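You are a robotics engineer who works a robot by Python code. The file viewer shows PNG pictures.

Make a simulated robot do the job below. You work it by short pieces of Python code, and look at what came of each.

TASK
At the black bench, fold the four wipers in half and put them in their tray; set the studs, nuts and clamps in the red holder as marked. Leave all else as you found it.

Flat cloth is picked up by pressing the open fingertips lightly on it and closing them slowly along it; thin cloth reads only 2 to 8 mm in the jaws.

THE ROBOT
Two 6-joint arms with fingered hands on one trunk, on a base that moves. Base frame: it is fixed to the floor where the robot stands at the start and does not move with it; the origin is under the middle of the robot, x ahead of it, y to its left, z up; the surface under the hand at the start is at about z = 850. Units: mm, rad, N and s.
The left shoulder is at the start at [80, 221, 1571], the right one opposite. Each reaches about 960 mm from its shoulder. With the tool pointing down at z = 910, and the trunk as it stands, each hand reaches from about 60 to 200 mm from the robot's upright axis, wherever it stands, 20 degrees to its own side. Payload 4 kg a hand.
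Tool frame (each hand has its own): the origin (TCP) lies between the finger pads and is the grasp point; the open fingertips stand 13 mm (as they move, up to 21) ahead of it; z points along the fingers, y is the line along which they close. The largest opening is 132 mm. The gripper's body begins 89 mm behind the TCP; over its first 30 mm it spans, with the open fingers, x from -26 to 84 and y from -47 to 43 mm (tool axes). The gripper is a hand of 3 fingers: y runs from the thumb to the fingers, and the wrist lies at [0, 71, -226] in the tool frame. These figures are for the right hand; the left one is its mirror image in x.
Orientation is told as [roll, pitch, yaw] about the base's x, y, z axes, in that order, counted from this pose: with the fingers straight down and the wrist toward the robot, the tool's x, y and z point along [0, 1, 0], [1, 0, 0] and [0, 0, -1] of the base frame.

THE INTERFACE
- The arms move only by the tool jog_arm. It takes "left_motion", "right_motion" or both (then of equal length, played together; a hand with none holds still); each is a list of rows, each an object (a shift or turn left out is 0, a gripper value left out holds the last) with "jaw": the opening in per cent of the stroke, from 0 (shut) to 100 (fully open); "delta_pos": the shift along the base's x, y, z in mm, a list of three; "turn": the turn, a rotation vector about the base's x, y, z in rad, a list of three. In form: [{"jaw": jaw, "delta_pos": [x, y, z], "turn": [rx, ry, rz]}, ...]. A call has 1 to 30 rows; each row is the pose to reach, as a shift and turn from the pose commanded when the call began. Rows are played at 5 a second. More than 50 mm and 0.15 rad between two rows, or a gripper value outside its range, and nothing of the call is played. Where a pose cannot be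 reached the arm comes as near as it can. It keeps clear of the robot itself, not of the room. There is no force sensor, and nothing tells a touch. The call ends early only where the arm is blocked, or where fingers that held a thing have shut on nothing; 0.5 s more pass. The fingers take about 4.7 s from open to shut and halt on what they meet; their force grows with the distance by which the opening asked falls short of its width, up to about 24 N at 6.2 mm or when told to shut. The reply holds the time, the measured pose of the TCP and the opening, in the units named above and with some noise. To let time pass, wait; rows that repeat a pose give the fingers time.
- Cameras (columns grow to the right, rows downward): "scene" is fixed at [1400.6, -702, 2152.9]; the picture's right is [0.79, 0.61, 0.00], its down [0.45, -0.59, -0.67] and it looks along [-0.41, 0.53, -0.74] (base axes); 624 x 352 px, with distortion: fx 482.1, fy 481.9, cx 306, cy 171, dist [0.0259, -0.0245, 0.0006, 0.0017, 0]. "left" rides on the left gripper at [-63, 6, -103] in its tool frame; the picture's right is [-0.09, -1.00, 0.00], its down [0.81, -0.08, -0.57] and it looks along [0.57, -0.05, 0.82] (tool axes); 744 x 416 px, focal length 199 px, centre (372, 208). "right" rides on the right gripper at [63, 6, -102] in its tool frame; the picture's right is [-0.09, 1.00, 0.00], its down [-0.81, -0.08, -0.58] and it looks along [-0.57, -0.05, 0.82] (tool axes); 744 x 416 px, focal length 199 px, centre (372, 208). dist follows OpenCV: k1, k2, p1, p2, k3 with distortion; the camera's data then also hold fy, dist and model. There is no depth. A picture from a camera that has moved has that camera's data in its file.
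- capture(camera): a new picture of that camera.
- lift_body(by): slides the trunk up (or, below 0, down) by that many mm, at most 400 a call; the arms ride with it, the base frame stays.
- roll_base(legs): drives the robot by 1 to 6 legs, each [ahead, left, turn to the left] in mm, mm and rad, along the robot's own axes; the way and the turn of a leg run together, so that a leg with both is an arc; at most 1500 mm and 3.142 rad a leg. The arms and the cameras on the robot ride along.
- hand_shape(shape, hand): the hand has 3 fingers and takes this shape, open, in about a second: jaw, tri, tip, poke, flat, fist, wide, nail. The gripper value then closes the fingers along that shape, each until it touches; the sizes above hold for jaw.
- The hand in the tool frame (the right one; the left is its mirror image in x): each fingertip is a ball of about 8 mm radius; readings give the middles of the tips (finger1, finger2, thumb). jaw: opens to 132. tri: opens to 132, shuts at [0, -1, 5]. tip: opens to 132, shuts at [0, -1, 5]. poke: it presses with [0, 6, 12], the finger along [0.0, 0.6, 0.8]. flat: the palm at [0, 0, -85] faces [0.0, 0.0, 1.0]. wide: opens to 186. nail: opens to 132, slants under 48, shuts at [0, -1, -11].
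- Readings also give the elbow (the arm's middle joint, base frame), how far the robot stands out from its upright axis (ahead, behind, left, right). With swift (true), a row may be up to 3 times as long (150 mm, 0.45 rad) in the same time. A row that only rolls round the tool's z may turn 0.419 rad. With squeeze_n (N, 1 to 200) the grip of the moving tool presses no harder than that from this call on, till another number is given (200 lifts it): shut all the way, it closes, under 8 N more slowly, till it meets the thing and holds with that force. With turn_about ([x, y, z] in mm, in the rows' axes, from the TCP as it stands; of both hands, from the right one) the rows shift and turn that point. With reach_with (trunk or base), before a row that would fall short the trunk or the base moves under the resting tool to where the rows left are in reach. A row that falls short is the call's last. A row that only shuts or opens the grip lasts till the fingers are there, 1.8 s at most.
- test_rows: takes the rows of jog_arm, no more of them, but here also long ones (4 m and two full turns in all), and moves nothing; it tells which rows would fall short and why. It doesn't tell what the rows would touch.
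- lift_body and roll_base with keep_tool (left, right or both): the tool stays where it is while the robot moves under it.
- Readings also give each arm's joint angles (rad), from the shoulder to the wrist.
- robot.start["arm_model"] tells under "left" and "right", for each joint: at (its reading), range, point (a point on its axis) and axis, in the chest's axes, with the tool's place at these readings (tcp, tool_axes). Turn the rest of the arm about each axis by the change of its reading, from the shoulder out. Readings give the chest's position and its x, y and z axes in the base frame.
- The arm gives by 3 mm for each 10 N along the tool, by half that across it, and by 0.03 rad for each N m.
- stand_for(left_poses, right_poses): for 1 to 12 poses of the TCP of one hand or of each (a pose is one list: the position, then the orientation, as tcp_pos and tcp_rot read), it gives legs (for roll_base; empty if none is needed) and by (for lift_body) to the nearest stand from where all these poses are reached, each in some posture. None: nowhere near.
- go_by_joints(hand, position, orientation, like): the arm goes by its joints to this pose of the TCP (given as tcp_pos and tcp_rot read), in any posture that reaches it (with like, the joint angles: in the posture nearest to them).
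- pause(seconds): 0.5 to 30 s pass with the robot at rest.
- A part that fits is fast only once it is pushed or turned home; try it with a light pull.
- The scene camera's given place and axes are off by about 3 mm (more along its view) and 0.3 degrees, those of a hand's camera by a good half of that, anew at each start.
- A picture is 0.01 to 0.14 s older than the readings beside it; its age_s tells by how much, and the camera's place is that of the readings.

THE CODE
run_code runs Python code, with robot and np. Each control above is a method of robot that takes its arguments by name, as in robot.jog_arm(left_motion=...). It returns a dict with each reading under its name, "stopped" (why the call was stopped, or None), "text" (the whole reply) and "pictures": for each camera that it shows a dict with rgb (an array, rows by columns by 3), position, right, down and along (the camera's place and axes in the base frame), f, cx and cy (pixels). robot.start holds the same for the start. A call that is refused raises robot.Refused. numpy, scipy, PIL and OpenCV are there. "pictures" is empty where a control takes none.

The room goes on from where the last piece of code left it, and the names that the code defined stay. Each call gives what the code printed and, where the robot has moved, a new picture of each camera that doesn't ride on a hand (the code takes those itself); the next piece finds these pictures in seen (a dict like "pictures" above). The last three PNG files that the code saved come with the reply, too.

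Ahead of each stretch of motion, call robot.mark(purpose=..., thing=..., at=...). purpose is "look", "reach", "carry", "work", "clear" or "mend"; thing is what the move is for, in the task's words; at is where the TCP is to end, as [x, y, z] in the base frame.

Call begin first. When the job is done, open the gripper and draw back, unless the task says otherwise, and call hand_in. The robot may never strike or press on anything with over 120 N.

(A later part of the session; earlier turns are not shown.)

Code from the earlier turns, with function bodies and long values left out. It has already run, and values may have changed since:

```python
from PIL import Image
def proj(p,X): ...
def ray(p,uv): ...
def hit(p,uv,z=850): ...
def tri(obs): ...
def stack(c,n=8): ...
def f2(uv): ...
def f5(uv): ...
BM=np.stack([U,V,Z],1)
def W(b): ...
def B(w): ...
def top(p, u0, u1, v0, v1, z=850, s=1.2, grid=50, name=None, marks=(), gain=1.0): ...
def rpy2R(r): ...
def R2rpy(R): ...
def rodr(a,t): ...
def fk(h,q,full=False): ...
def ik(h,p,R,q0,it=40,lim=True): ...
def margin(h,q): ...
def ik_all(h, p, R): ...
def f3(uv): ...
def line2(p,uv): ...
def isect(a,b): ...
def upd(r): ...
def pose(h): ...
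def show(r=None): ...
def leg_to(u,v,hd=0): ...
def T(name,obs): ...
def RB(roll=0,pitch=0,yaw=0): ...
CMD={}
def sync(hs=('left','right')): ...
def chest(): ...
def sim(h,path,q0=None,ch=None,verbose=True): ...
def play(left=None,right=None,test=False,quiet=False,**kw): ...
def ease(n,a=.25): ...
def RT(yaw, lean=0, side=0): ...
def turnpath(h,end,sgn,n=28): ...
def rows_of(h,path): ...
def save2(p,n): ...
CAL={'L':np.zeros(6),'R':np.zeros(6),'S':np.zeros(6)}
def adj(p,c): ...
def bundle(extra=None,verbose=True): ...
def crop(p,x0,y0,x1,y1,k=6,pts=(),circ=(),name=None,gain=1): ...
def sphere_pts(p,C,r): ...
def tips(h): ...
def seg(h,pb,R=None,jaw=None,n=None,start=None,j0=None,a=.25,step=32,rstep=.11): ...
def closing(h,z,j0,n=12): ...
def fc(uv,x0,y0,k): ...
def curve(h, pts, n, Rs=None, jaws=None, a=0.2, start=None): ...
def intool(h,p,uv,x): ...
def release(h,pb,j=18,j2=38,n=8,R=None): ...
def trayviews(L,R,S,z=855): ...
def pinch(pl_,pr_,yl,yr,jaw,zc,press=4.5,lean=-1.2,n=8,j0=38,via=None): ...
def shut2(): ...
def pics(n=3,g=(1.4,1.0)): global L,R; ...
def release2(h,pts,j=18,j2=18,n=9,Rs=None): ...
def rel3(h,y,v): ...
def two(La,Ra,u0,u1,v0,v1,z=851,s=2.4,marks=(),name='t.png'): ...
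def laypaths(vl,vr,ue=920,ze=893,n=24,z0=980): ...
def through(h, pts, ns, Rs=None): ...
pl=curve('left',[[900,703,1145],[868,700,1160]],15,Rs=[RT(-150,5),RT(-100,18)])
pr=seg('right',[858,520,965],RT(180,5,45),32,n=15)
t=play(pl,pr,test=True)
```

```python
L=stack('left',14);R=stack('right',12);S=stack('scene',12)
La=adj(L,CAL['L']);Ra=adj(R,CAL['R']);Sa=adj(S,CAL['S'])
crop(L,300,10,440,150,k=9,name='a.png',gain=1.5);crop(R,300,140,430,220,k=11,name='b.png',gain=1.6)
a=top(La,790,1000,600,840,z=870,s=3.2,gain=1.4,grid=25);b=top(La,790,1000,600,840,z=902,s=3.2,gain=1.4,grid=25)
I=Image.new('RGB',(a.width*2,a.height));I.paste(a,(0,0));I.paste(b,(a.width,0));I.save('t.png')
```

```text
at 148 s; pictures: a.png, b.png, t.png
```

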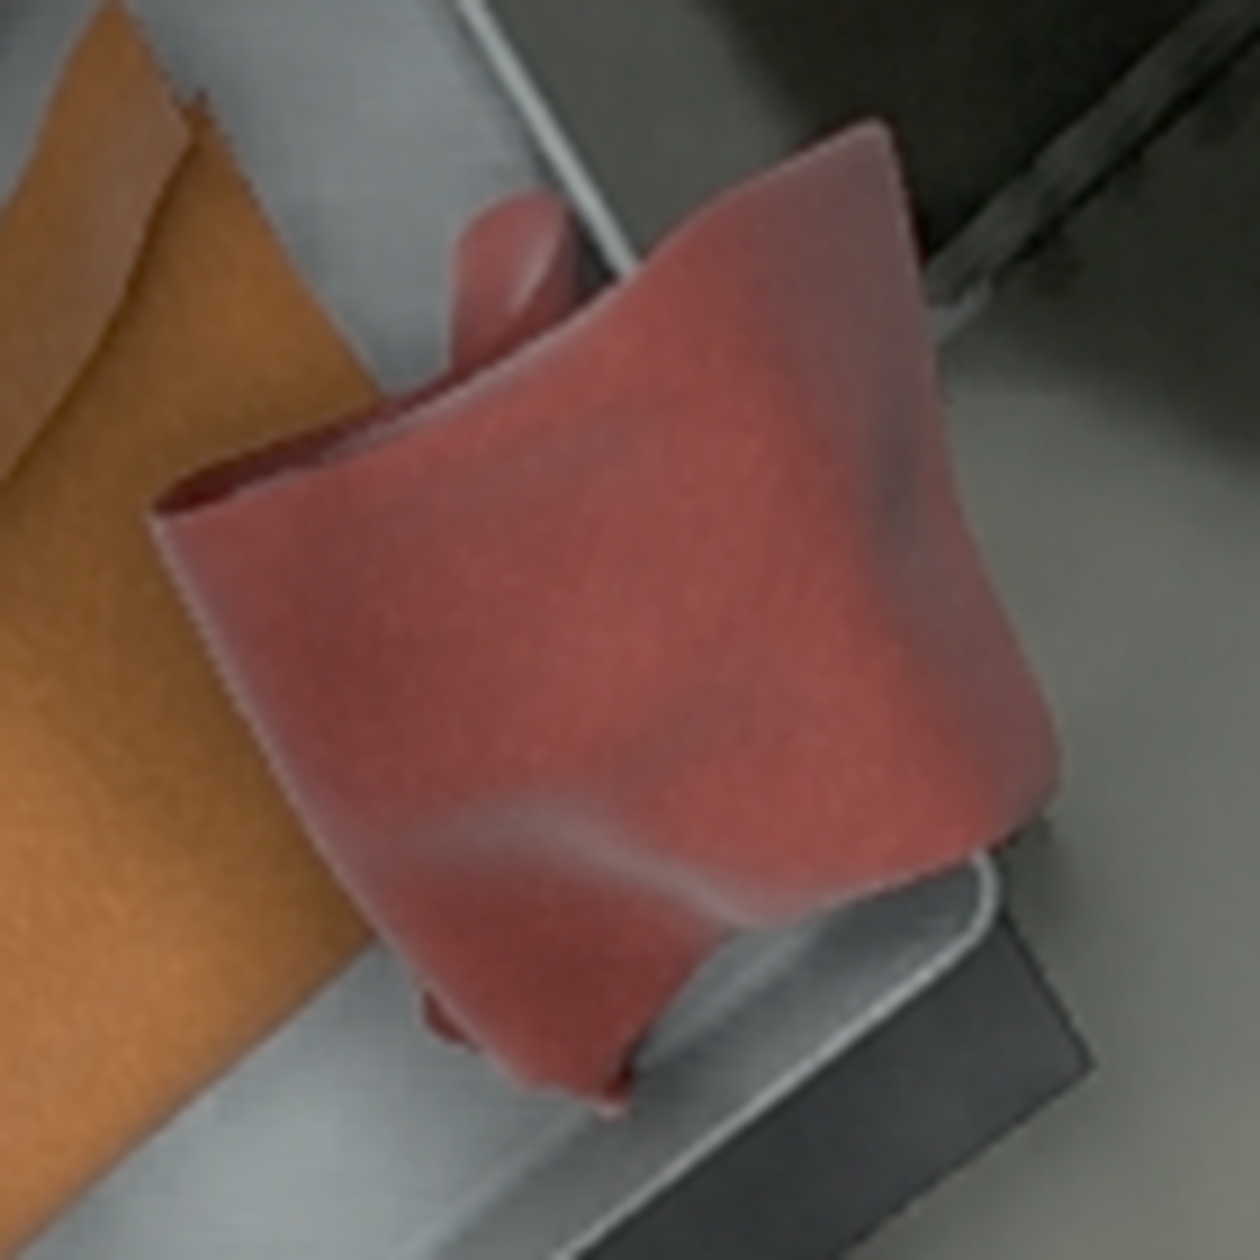

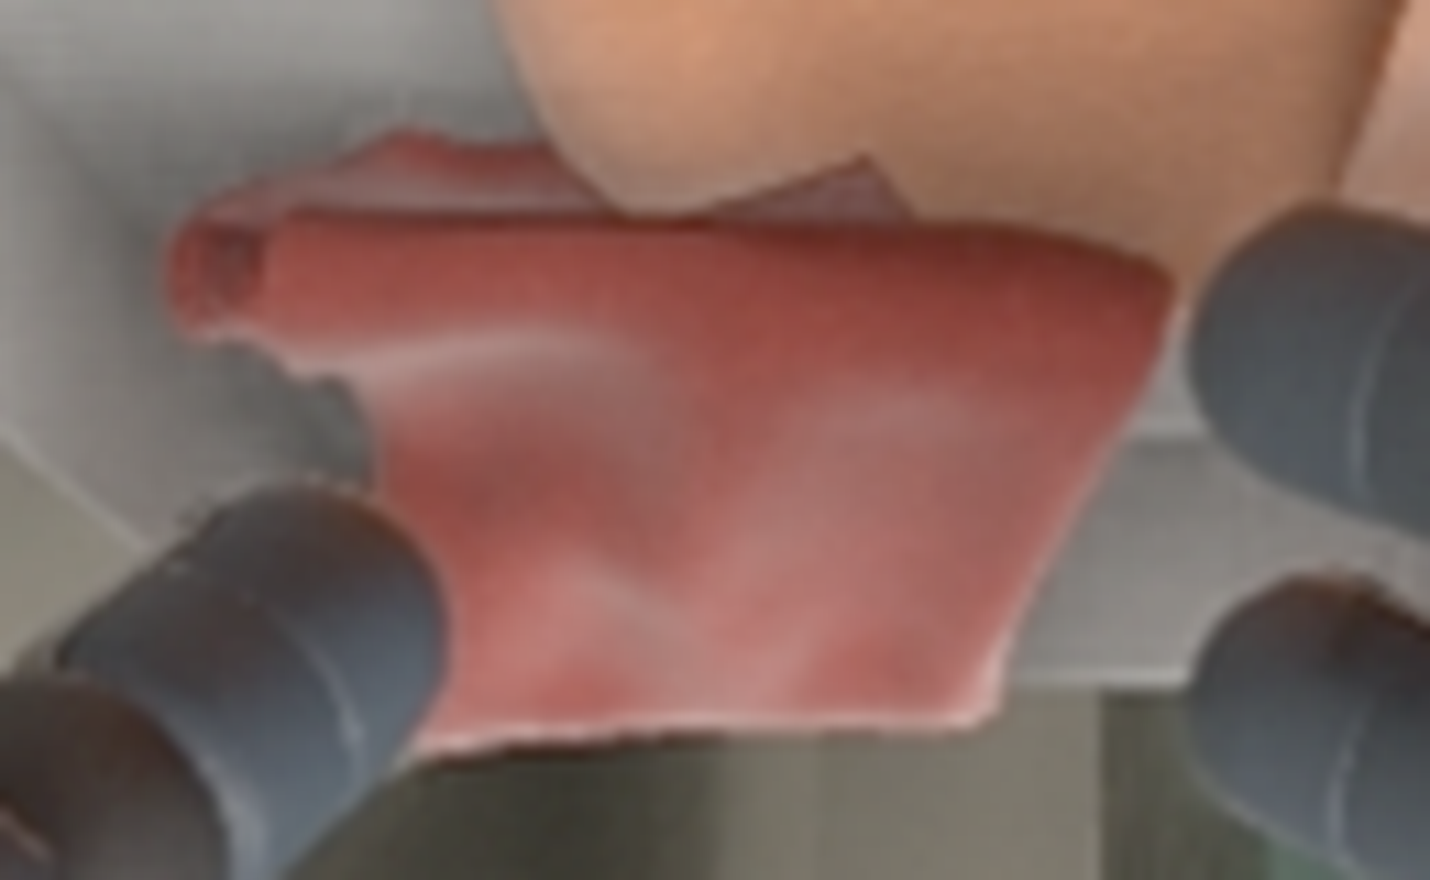

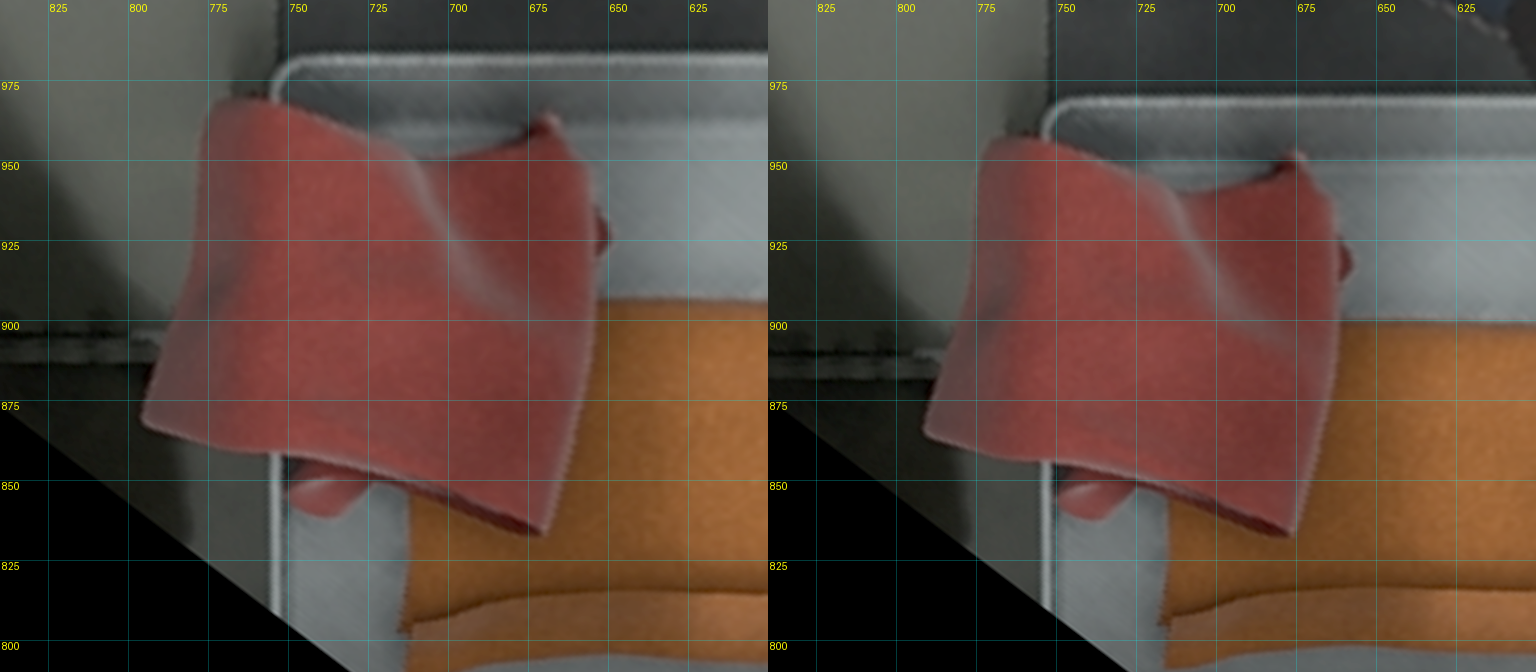

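```python
show()
```

```text
t 148.0 stopped stopped in row 11 (left hand): the held thing left the tool; the commanded pose is now the measured one
  left [ 894.4  703.4 1152. ] rpy [   7.6    5.3 -132.9] open 0.0 q [-0.1, 0.78, 1.6, -0.54, -1.72, -2.44]
  right [864.4 520.7 956.9] rpy [-42.3   4.6 178.2] open 41.8 q [-0.19, 0.42, 1.42, 0.47, -0.91, -2.78]
  base [175.2 497.6] hd -0.18 chest [ 178.   497.1 1388.6]
at 148 s; pictures: none, as the robot has not moved
```

```python
pics(4); S=stack('scene',8)
crop(S,0,0,624,352,k=2,name='s.png',gain=1.2)
```

```text
at 148 s; pictures: l.png, r.png, s.png
```

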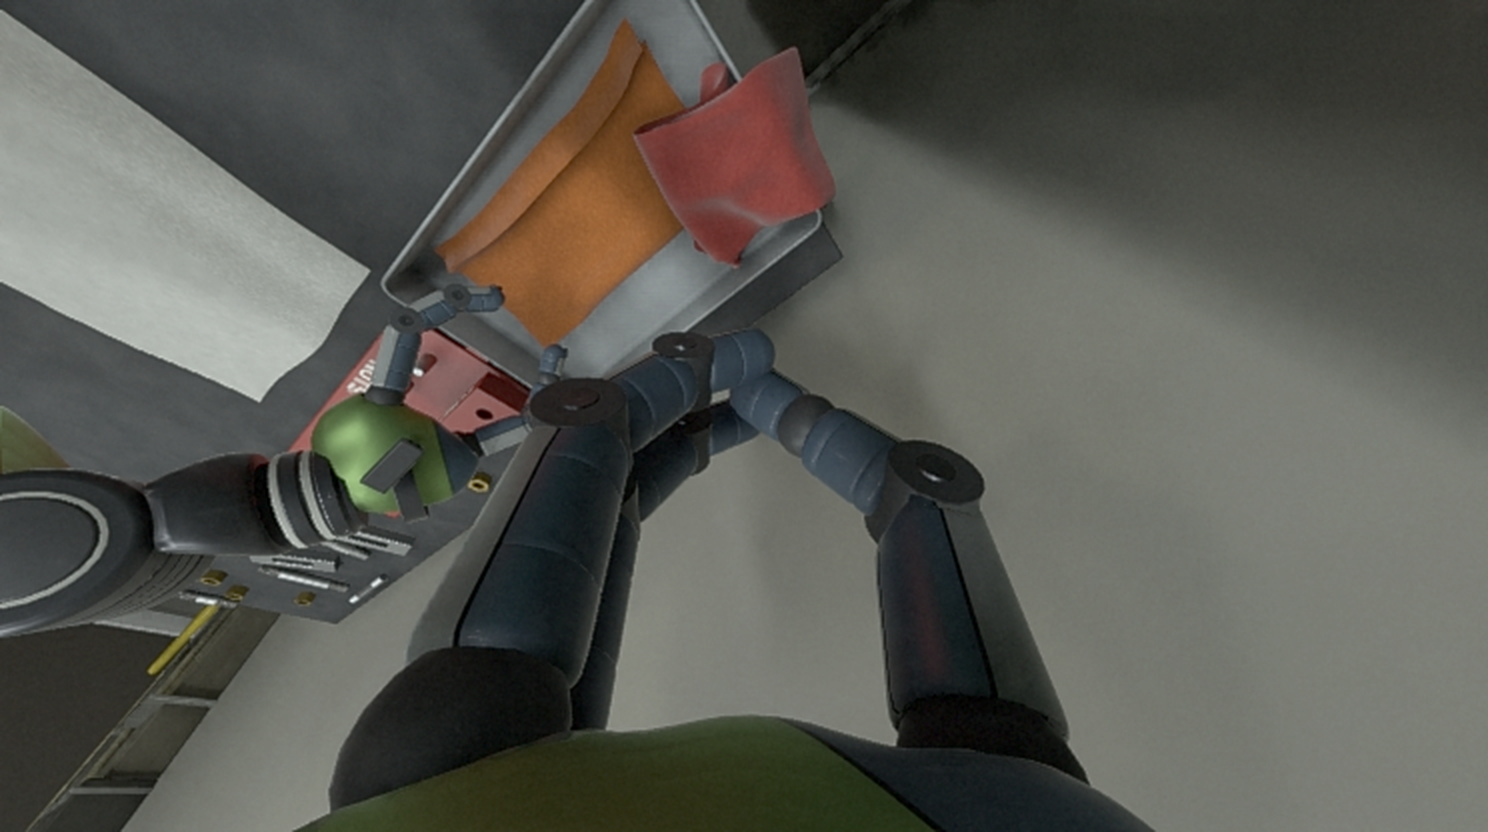

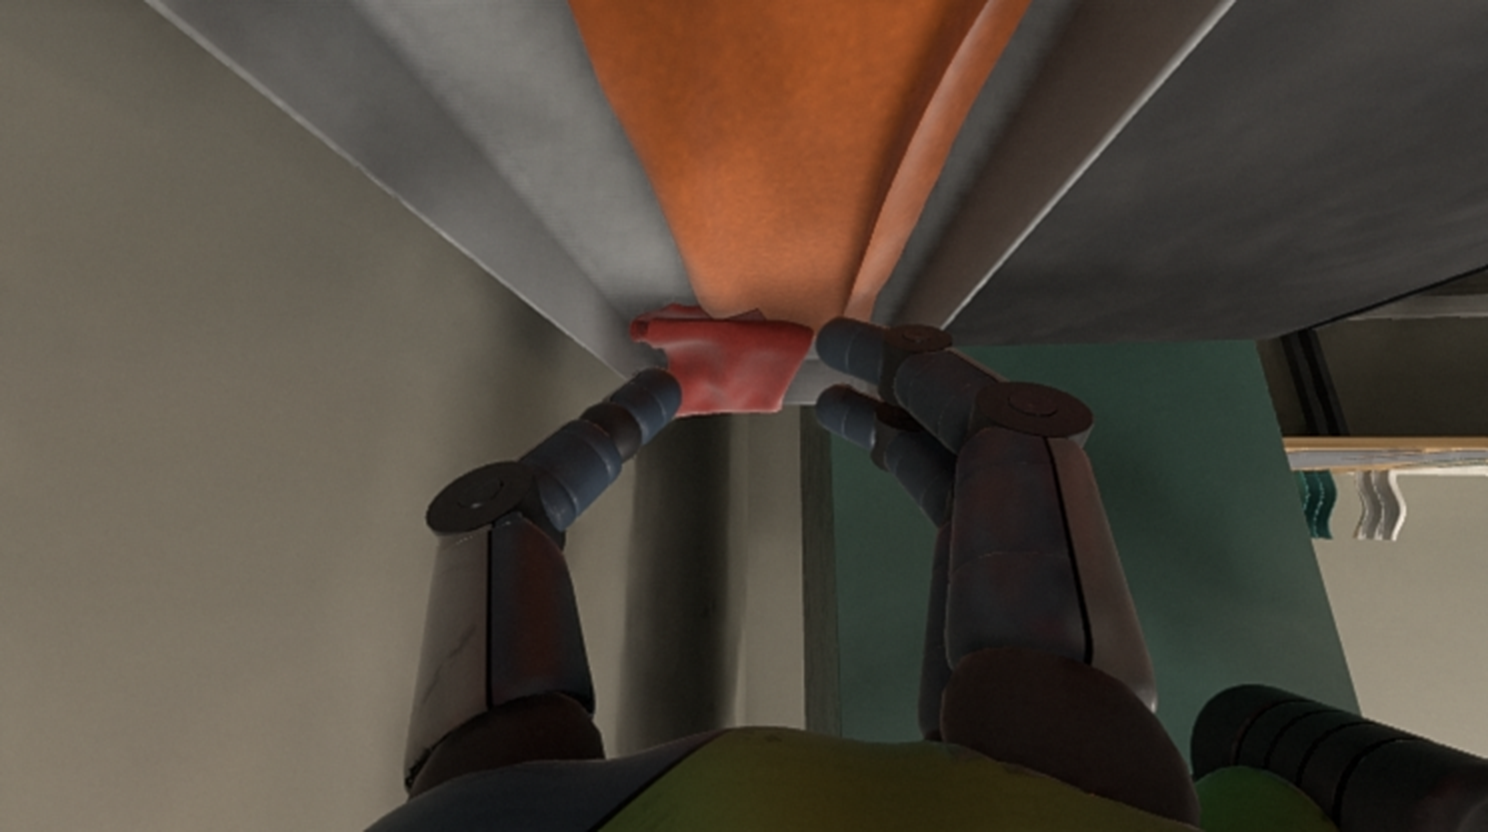

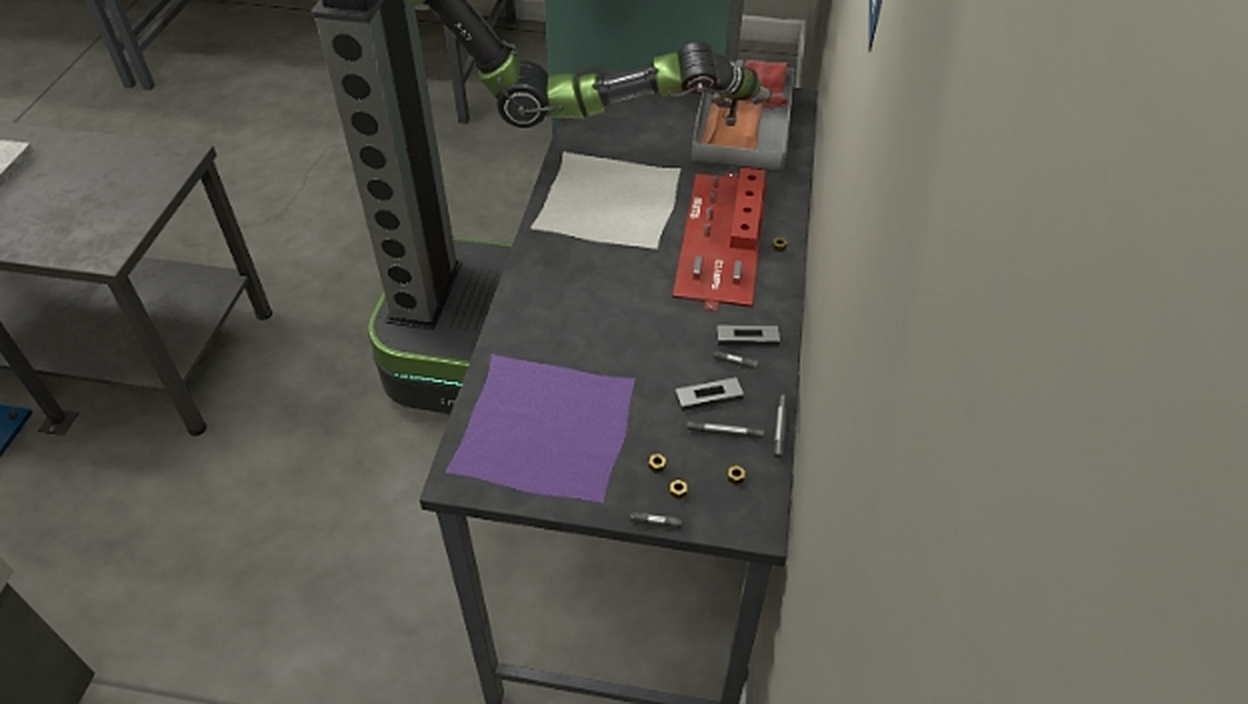

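```python
L=stack('left',8);R=stack('right',8)
crop(L,300,10,430,145,k=8,name='l.png',gain=1.4)
crop(R,305,140,425,220,k=10,name='r.png',gain=1.3)
crop(S,345,20,405,70,k=16,name='s.png',gain=1.3)
```

```text
at 148 s; pictures: l.png, r.png, s.png
```

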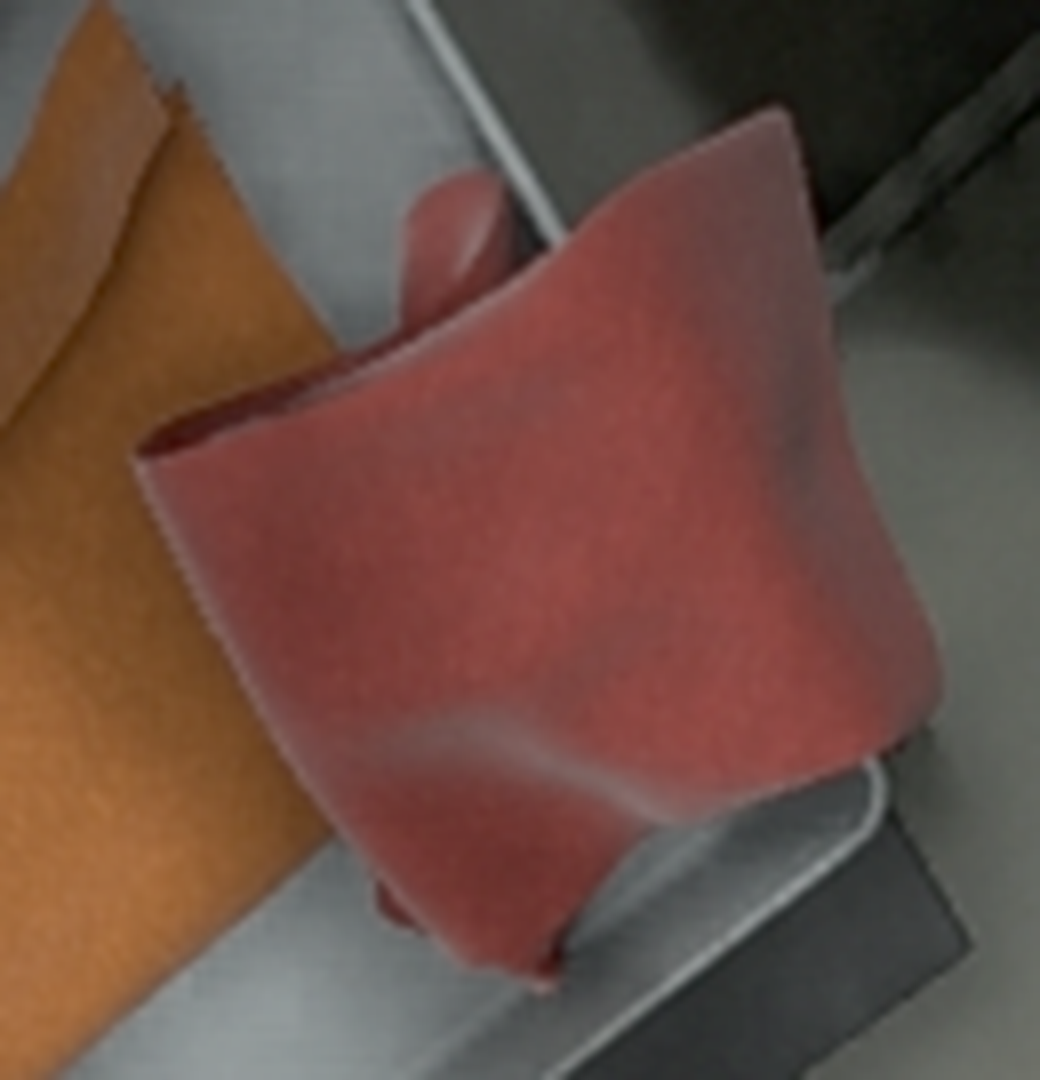

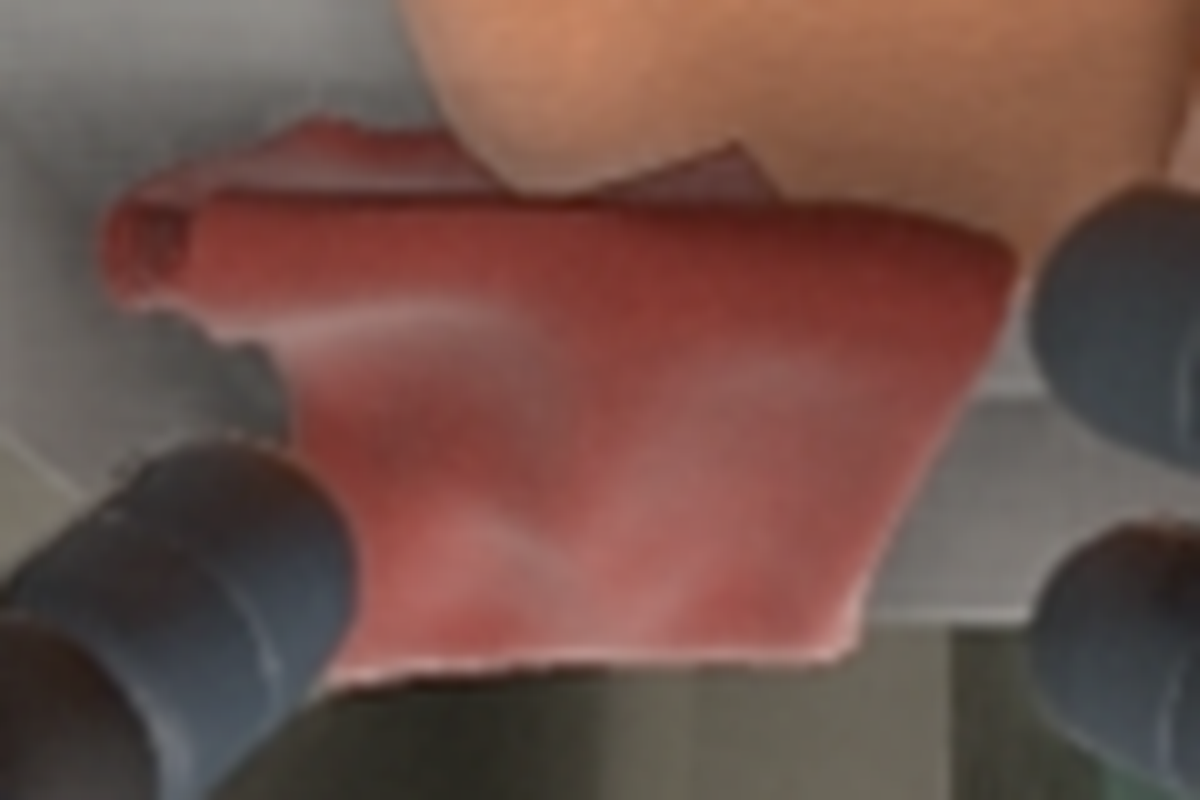

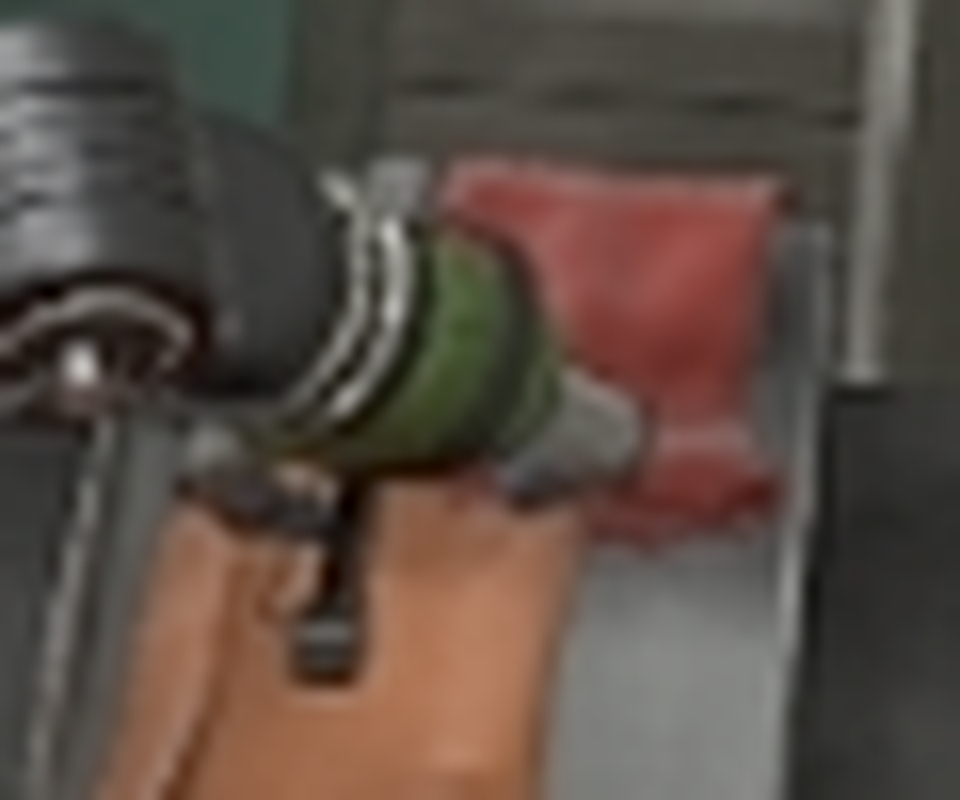

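```python
La,Ra,Sa=adj(L,CAL['L']),adj(R,CAL['R']),adj(S,CAL['S'])
top(La,760,1020,620,830,z=902,s=4,grid=20,name='l.png',gain=1.4)
top(La,740,1000,400,800,z=853,s=3,grid=20,name='r.png',gain=1.5)
for px in [(398.1,23.1),(417.5,95),(370,41),(408.5,104.5)]:
    print(px,[B(hit(La,px,z)) for z in (890,900,908)])
for px in [(338,209),(365,207),(390,206),(400,201.8)]:
    o,d=ray(Ra,px) if isinstance(ray(Ra,px),tuple) else (np.array(Ra['position']),ray(Ra,px))
    ob=B(o); db=BM.T@d; t=(755-ob[1])/db[1]; print(px,ob+t*db)
for y in(-165,-170,-175,-180):
    sim('left',seg('left',[890,755,913],RT(y,0),n=10))
```

```text
(398.1, 23.1) [array([866.4, 793.5, 890. ]), array([865.4, 792.1, 900. ]), array([864.5, 791. , 908. ])]
(417.5, 95) [array([958.2, 772.8, 890. ]), array([954.6, 772. , 900. ]), array([951.6, 771.4, 908. ])]
(370, 41) [array([858., 753., 890.]), array([857.1, 752.8, 900. ]), array([856.5, 752.6, 908. ])]
(408.5, 104.5) [array([961.3, 754. , 890. ]), array([957.6, 753.8, 900. ]), array([954.6, 753.5, 908. ])]
(338, 209) [952.1 755.  912.7]
(365, 207) [901.9 755.  909.2]
(390, 206) [856.6 755.  907.6]
(400, 201.8) [838.7 755.  899.9]
left err 0.0000 maxstep 0.07 margins [1.77, 1.39, 0.99, 2.34, 0.32, 0.1] end [0.04, 0.55, 1.28, -0.16, -1.15, -2.9] min|j6| 1.15
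left err 0.0026 maxstep 0.09 margins [1.77, 1.39, 0.99, 2.34, 0.32, 0.0] end [0.05, 0.55, 1.28, -0.09, -1.14, -3.0] min|j6| 1.14
left err 0.1119 maxstep 0.10 margins [1.77, 1.39, 0.99, 2.35, 0.32, 0.0] end [0.06, 0.55, 1.28, -0.02, -1.13, -3.0] min|j6| 1.13
left err 0.2217 maxstep 0.11 margins [1.77, 1.39, 0.99, 2.35, 0.32, 0.0] end [0.07, 0.55, 1.28, 0.05, -1.13, -3.0] min|j6| 1.13
at 148 s; pictures: l.png, r.png
```

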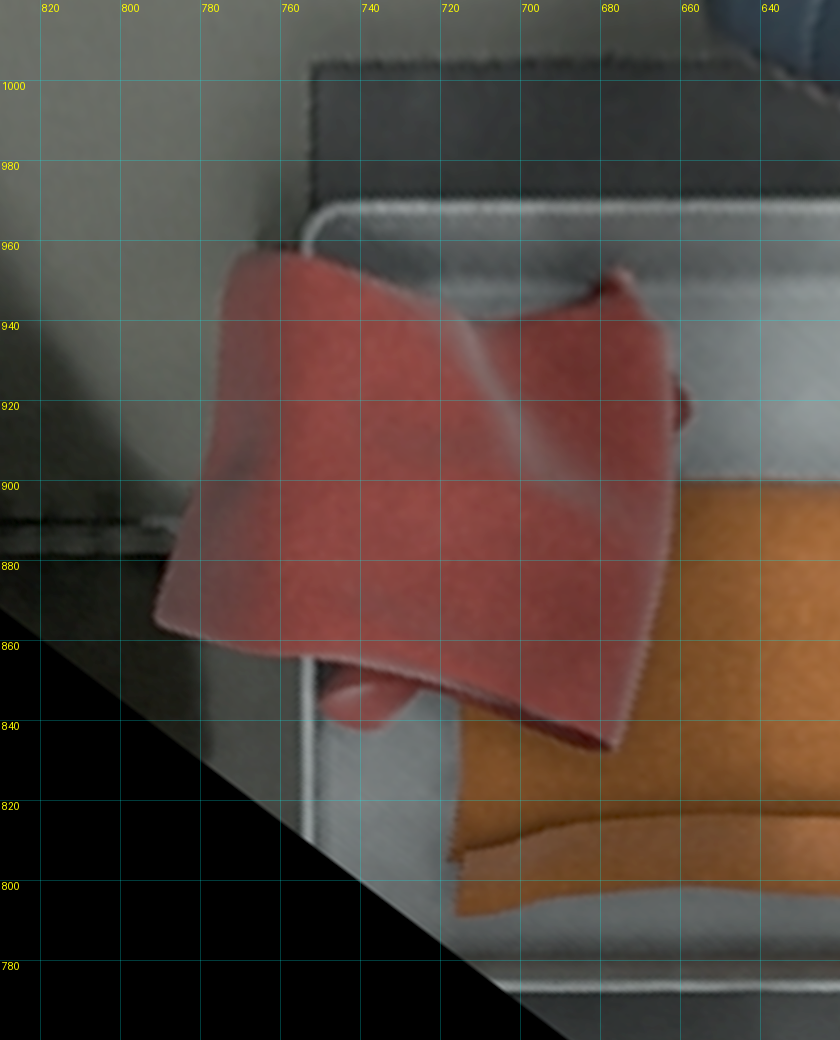

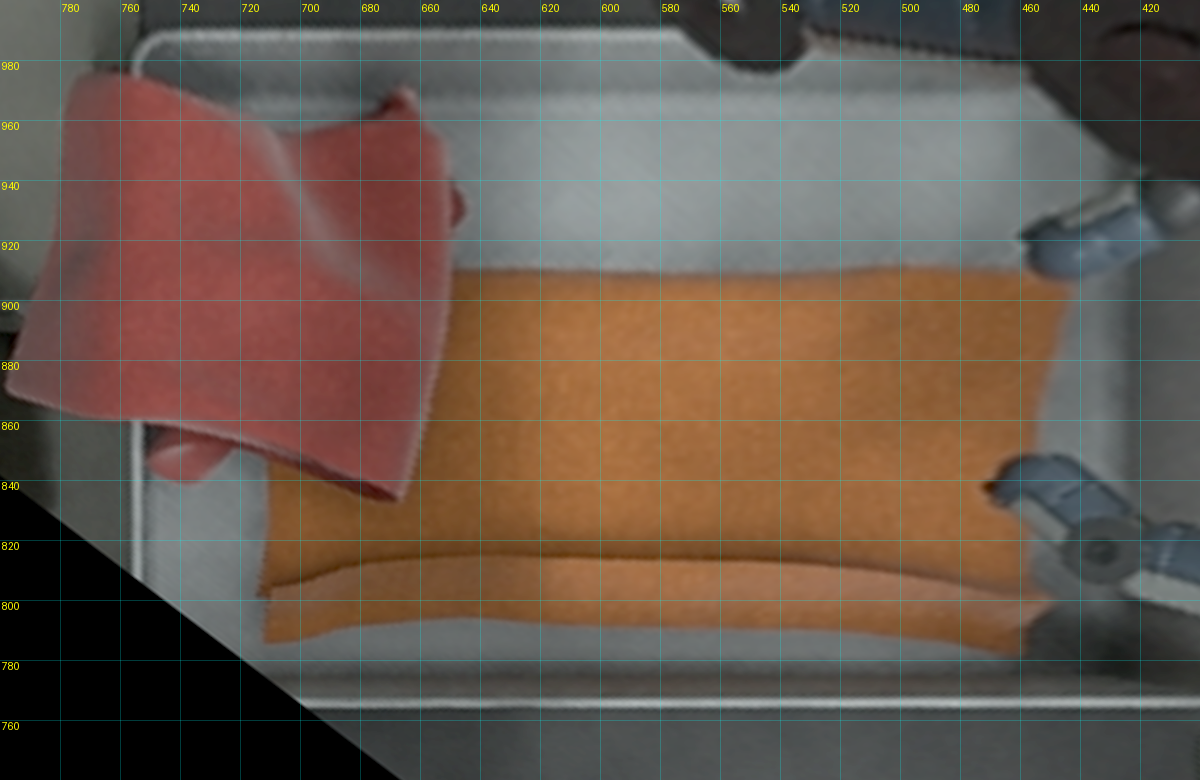

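```python
robot.mark(purpose='mend',thing='pink wiper',at=W([903,748,914]).tolist())
r=upd(robot.hand_shape(shape='tip',hand='left')); print(r['left_fingertips'],r['left_opening'])
sync()
pl=seg('left',[903,748,945],RT(-167,-1),jaw=27,n=14)
pr=curve('right',[[830,490,1010],[700,440,1040]],14,Rs=[RT(180,3,28),RT(180,0,5)],jaws=[30,30,30])
sim('left',pl);sim('right',pr)
r=play(pl,pr); print(r['left_fingertips'],r['left_opening']); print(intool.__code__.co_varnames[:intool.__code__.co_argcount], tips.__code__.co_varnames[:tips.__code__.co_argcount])
pics(3)
```

```text
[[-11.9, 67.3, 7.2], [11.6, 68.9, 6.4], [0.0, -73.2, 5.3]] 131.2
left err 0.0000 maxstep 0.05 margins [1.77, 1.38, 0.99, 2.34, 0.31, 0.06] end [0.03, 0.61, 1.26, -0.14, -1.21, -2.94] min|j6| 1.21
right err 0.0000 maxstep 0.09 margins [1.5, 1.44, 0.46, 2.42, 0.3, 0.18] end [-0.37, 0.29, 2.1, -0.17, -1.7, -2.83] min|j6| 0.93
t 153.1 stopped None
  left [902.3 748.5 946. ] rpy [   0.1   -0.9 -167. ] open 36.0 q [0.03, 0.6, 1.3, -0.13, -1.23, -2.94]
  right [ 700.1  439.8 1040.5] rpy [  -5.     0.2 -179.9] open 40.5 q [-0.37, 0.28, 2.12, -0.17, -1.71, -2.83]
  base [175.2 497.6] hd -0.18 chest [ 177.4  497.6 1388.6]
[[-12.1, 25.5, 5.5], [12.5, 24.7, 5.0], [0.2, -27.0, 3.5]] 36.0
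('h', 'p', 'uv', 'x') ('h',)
at 153 s; pictures: scene, l.png, r.png
```

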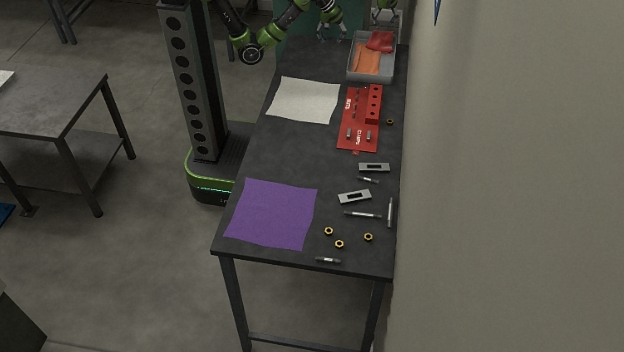

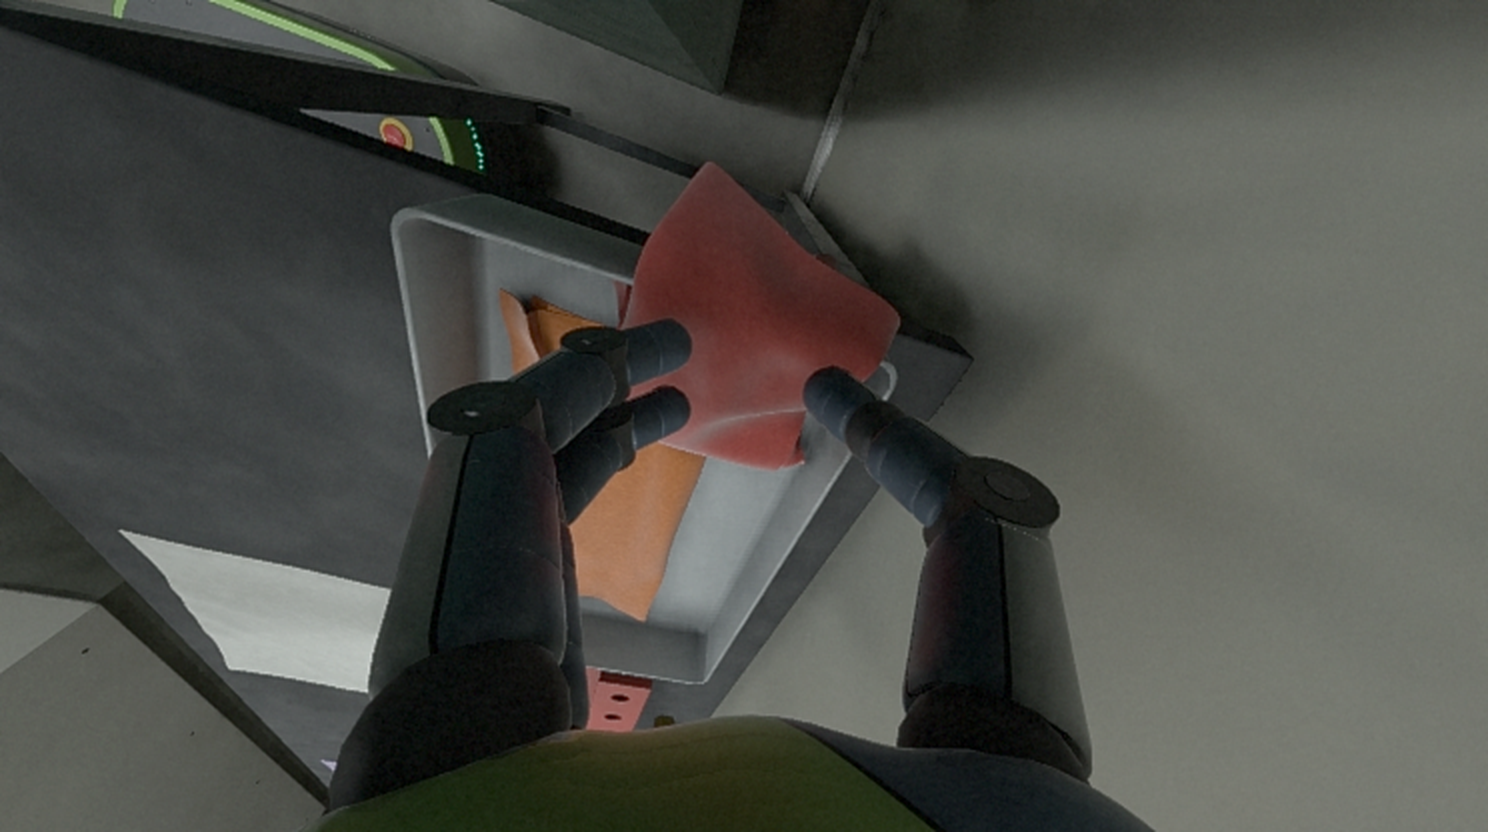

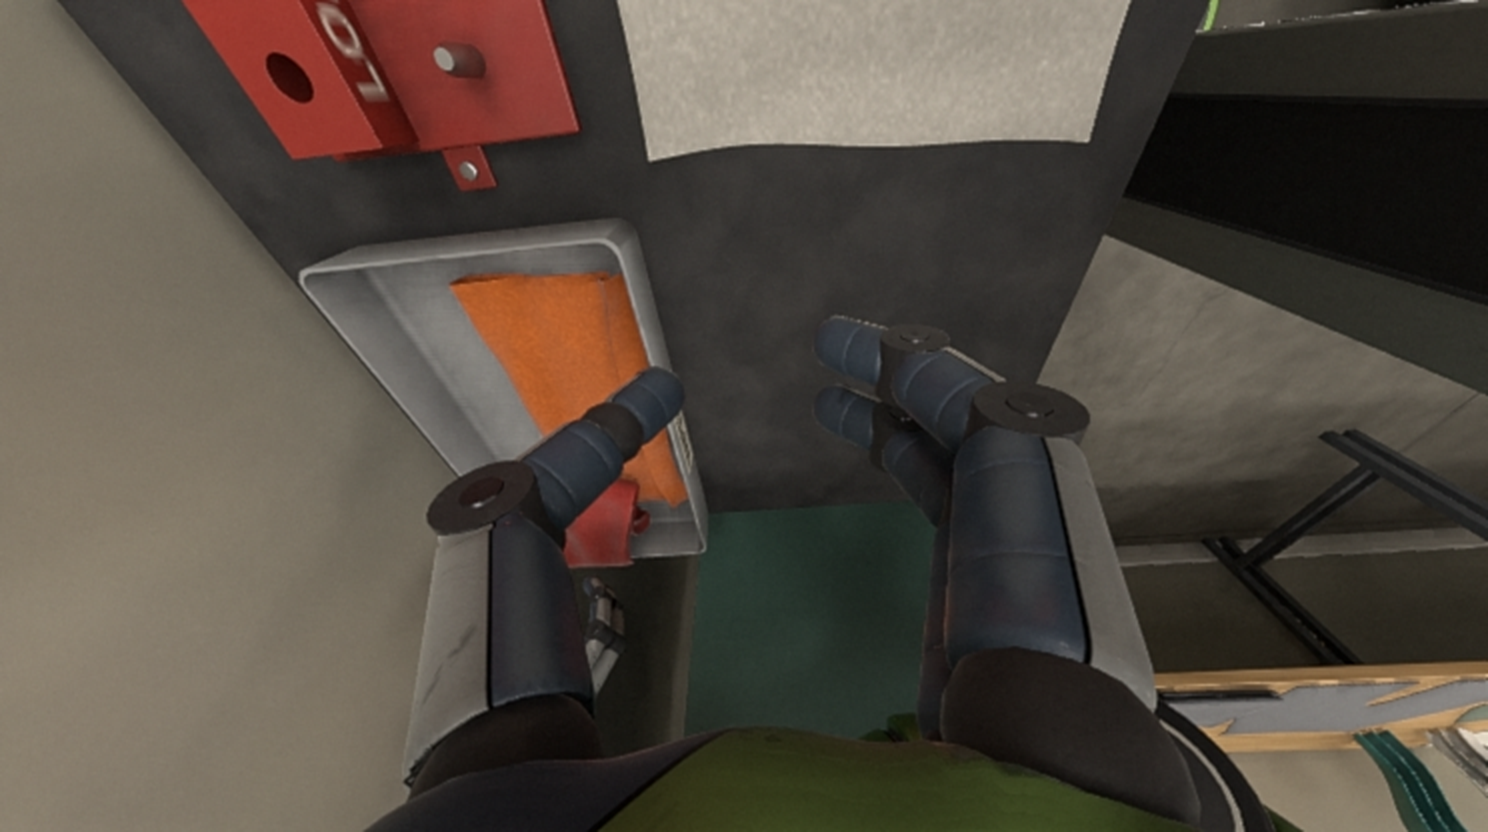

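```python
L=stack('left',8); La=adj(L,CAL['L'])
pts=[W([u,753.5,900]) for u in range(780,970,20)]
crop(La,290,70,470,250,k=6,pts=pts,name='l.png',gain=1.6)
top(La,760,1000,660,820,z=900,s=4,grid=20,name='r.png',gain=1.5)
```

```text
at 153 s; pictures: l.png, r.png
```

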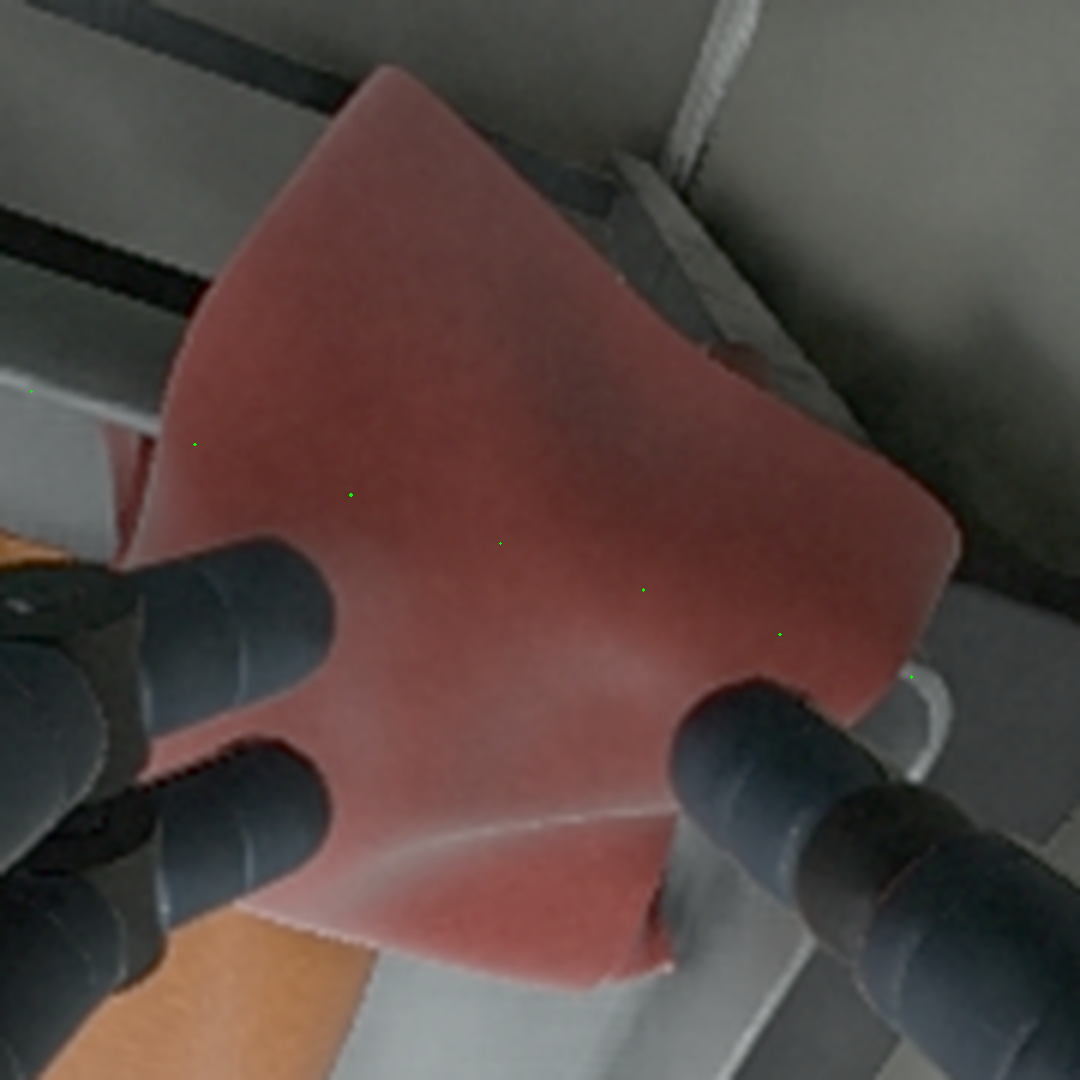

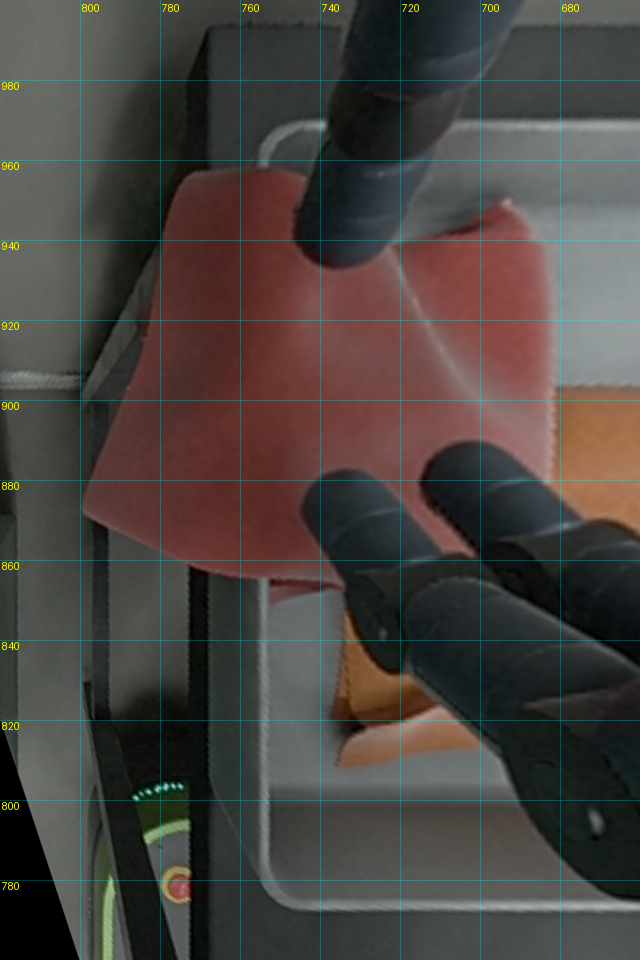

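```python
robot.mark(purpose='mend',thing='pink wiper',at=W([904,748.5,913]).tolist())
Rl=RT(-167,-1)
r=play([(W([904,748.3,z]),Rl,27) for z in (936,925,918,914,912.5)]); print(r['left_fingertips'])
L=stack('left',2); crop(L,290,70,470,250,k=4,name='r.png',gain=1.6)
r=play([CMD['left']+(0,)]); print(r['left_fingertips'])
L=stack('left',3); crop(L,290,70,470,250,k=5,name='l.png',gain=1.6)
```

```text
t 154.2 stopped None
  left [904.2 748.5 915.7] rpy [   0.1   -0.8 -167. ] open 36.0 q [0.03, 0.59, 1.23, -0.14, -1.14, -2.93]
  right [ 699.9  439.7 1040.7] rpy [  -5.     0.2 -179.9] open 40.5 q [-0.37, 0.28, 2.12, -0.17, -1.71, -2.83]
  base [175.2 497.6] hd -0.18 chest [ 177.   497.4 1388.7]
[[-12.1, 25.5, 5.5], [12.5, 24.7, 5.0], [0.2, -27.0, 3.5]]
t 157.8 stopped None
  left [904.2 748.7 916.2] rpy [   0.    -0.7 -167. ] open 0.0 q [0.03, 0.59, 1.23, -0.14, -1.14, -2.93]
  right [ 699.9  439.7 1040.7] rpy [  -5.     0.2 -179.9] open 40.5 q [-0.37, 0.28, 2.12, -0.17, -1.71, -2.83]
  base [175.2 497.6] hd -0.18 chest [ 176.6  497.5 1388.6]
[[-11.6, 5.3, 5.0], [11.9, -2.2, 3.6], [-0.2, -4.6, 3.4]]
at 158 s; pictures: scene, r.png, l.png
```

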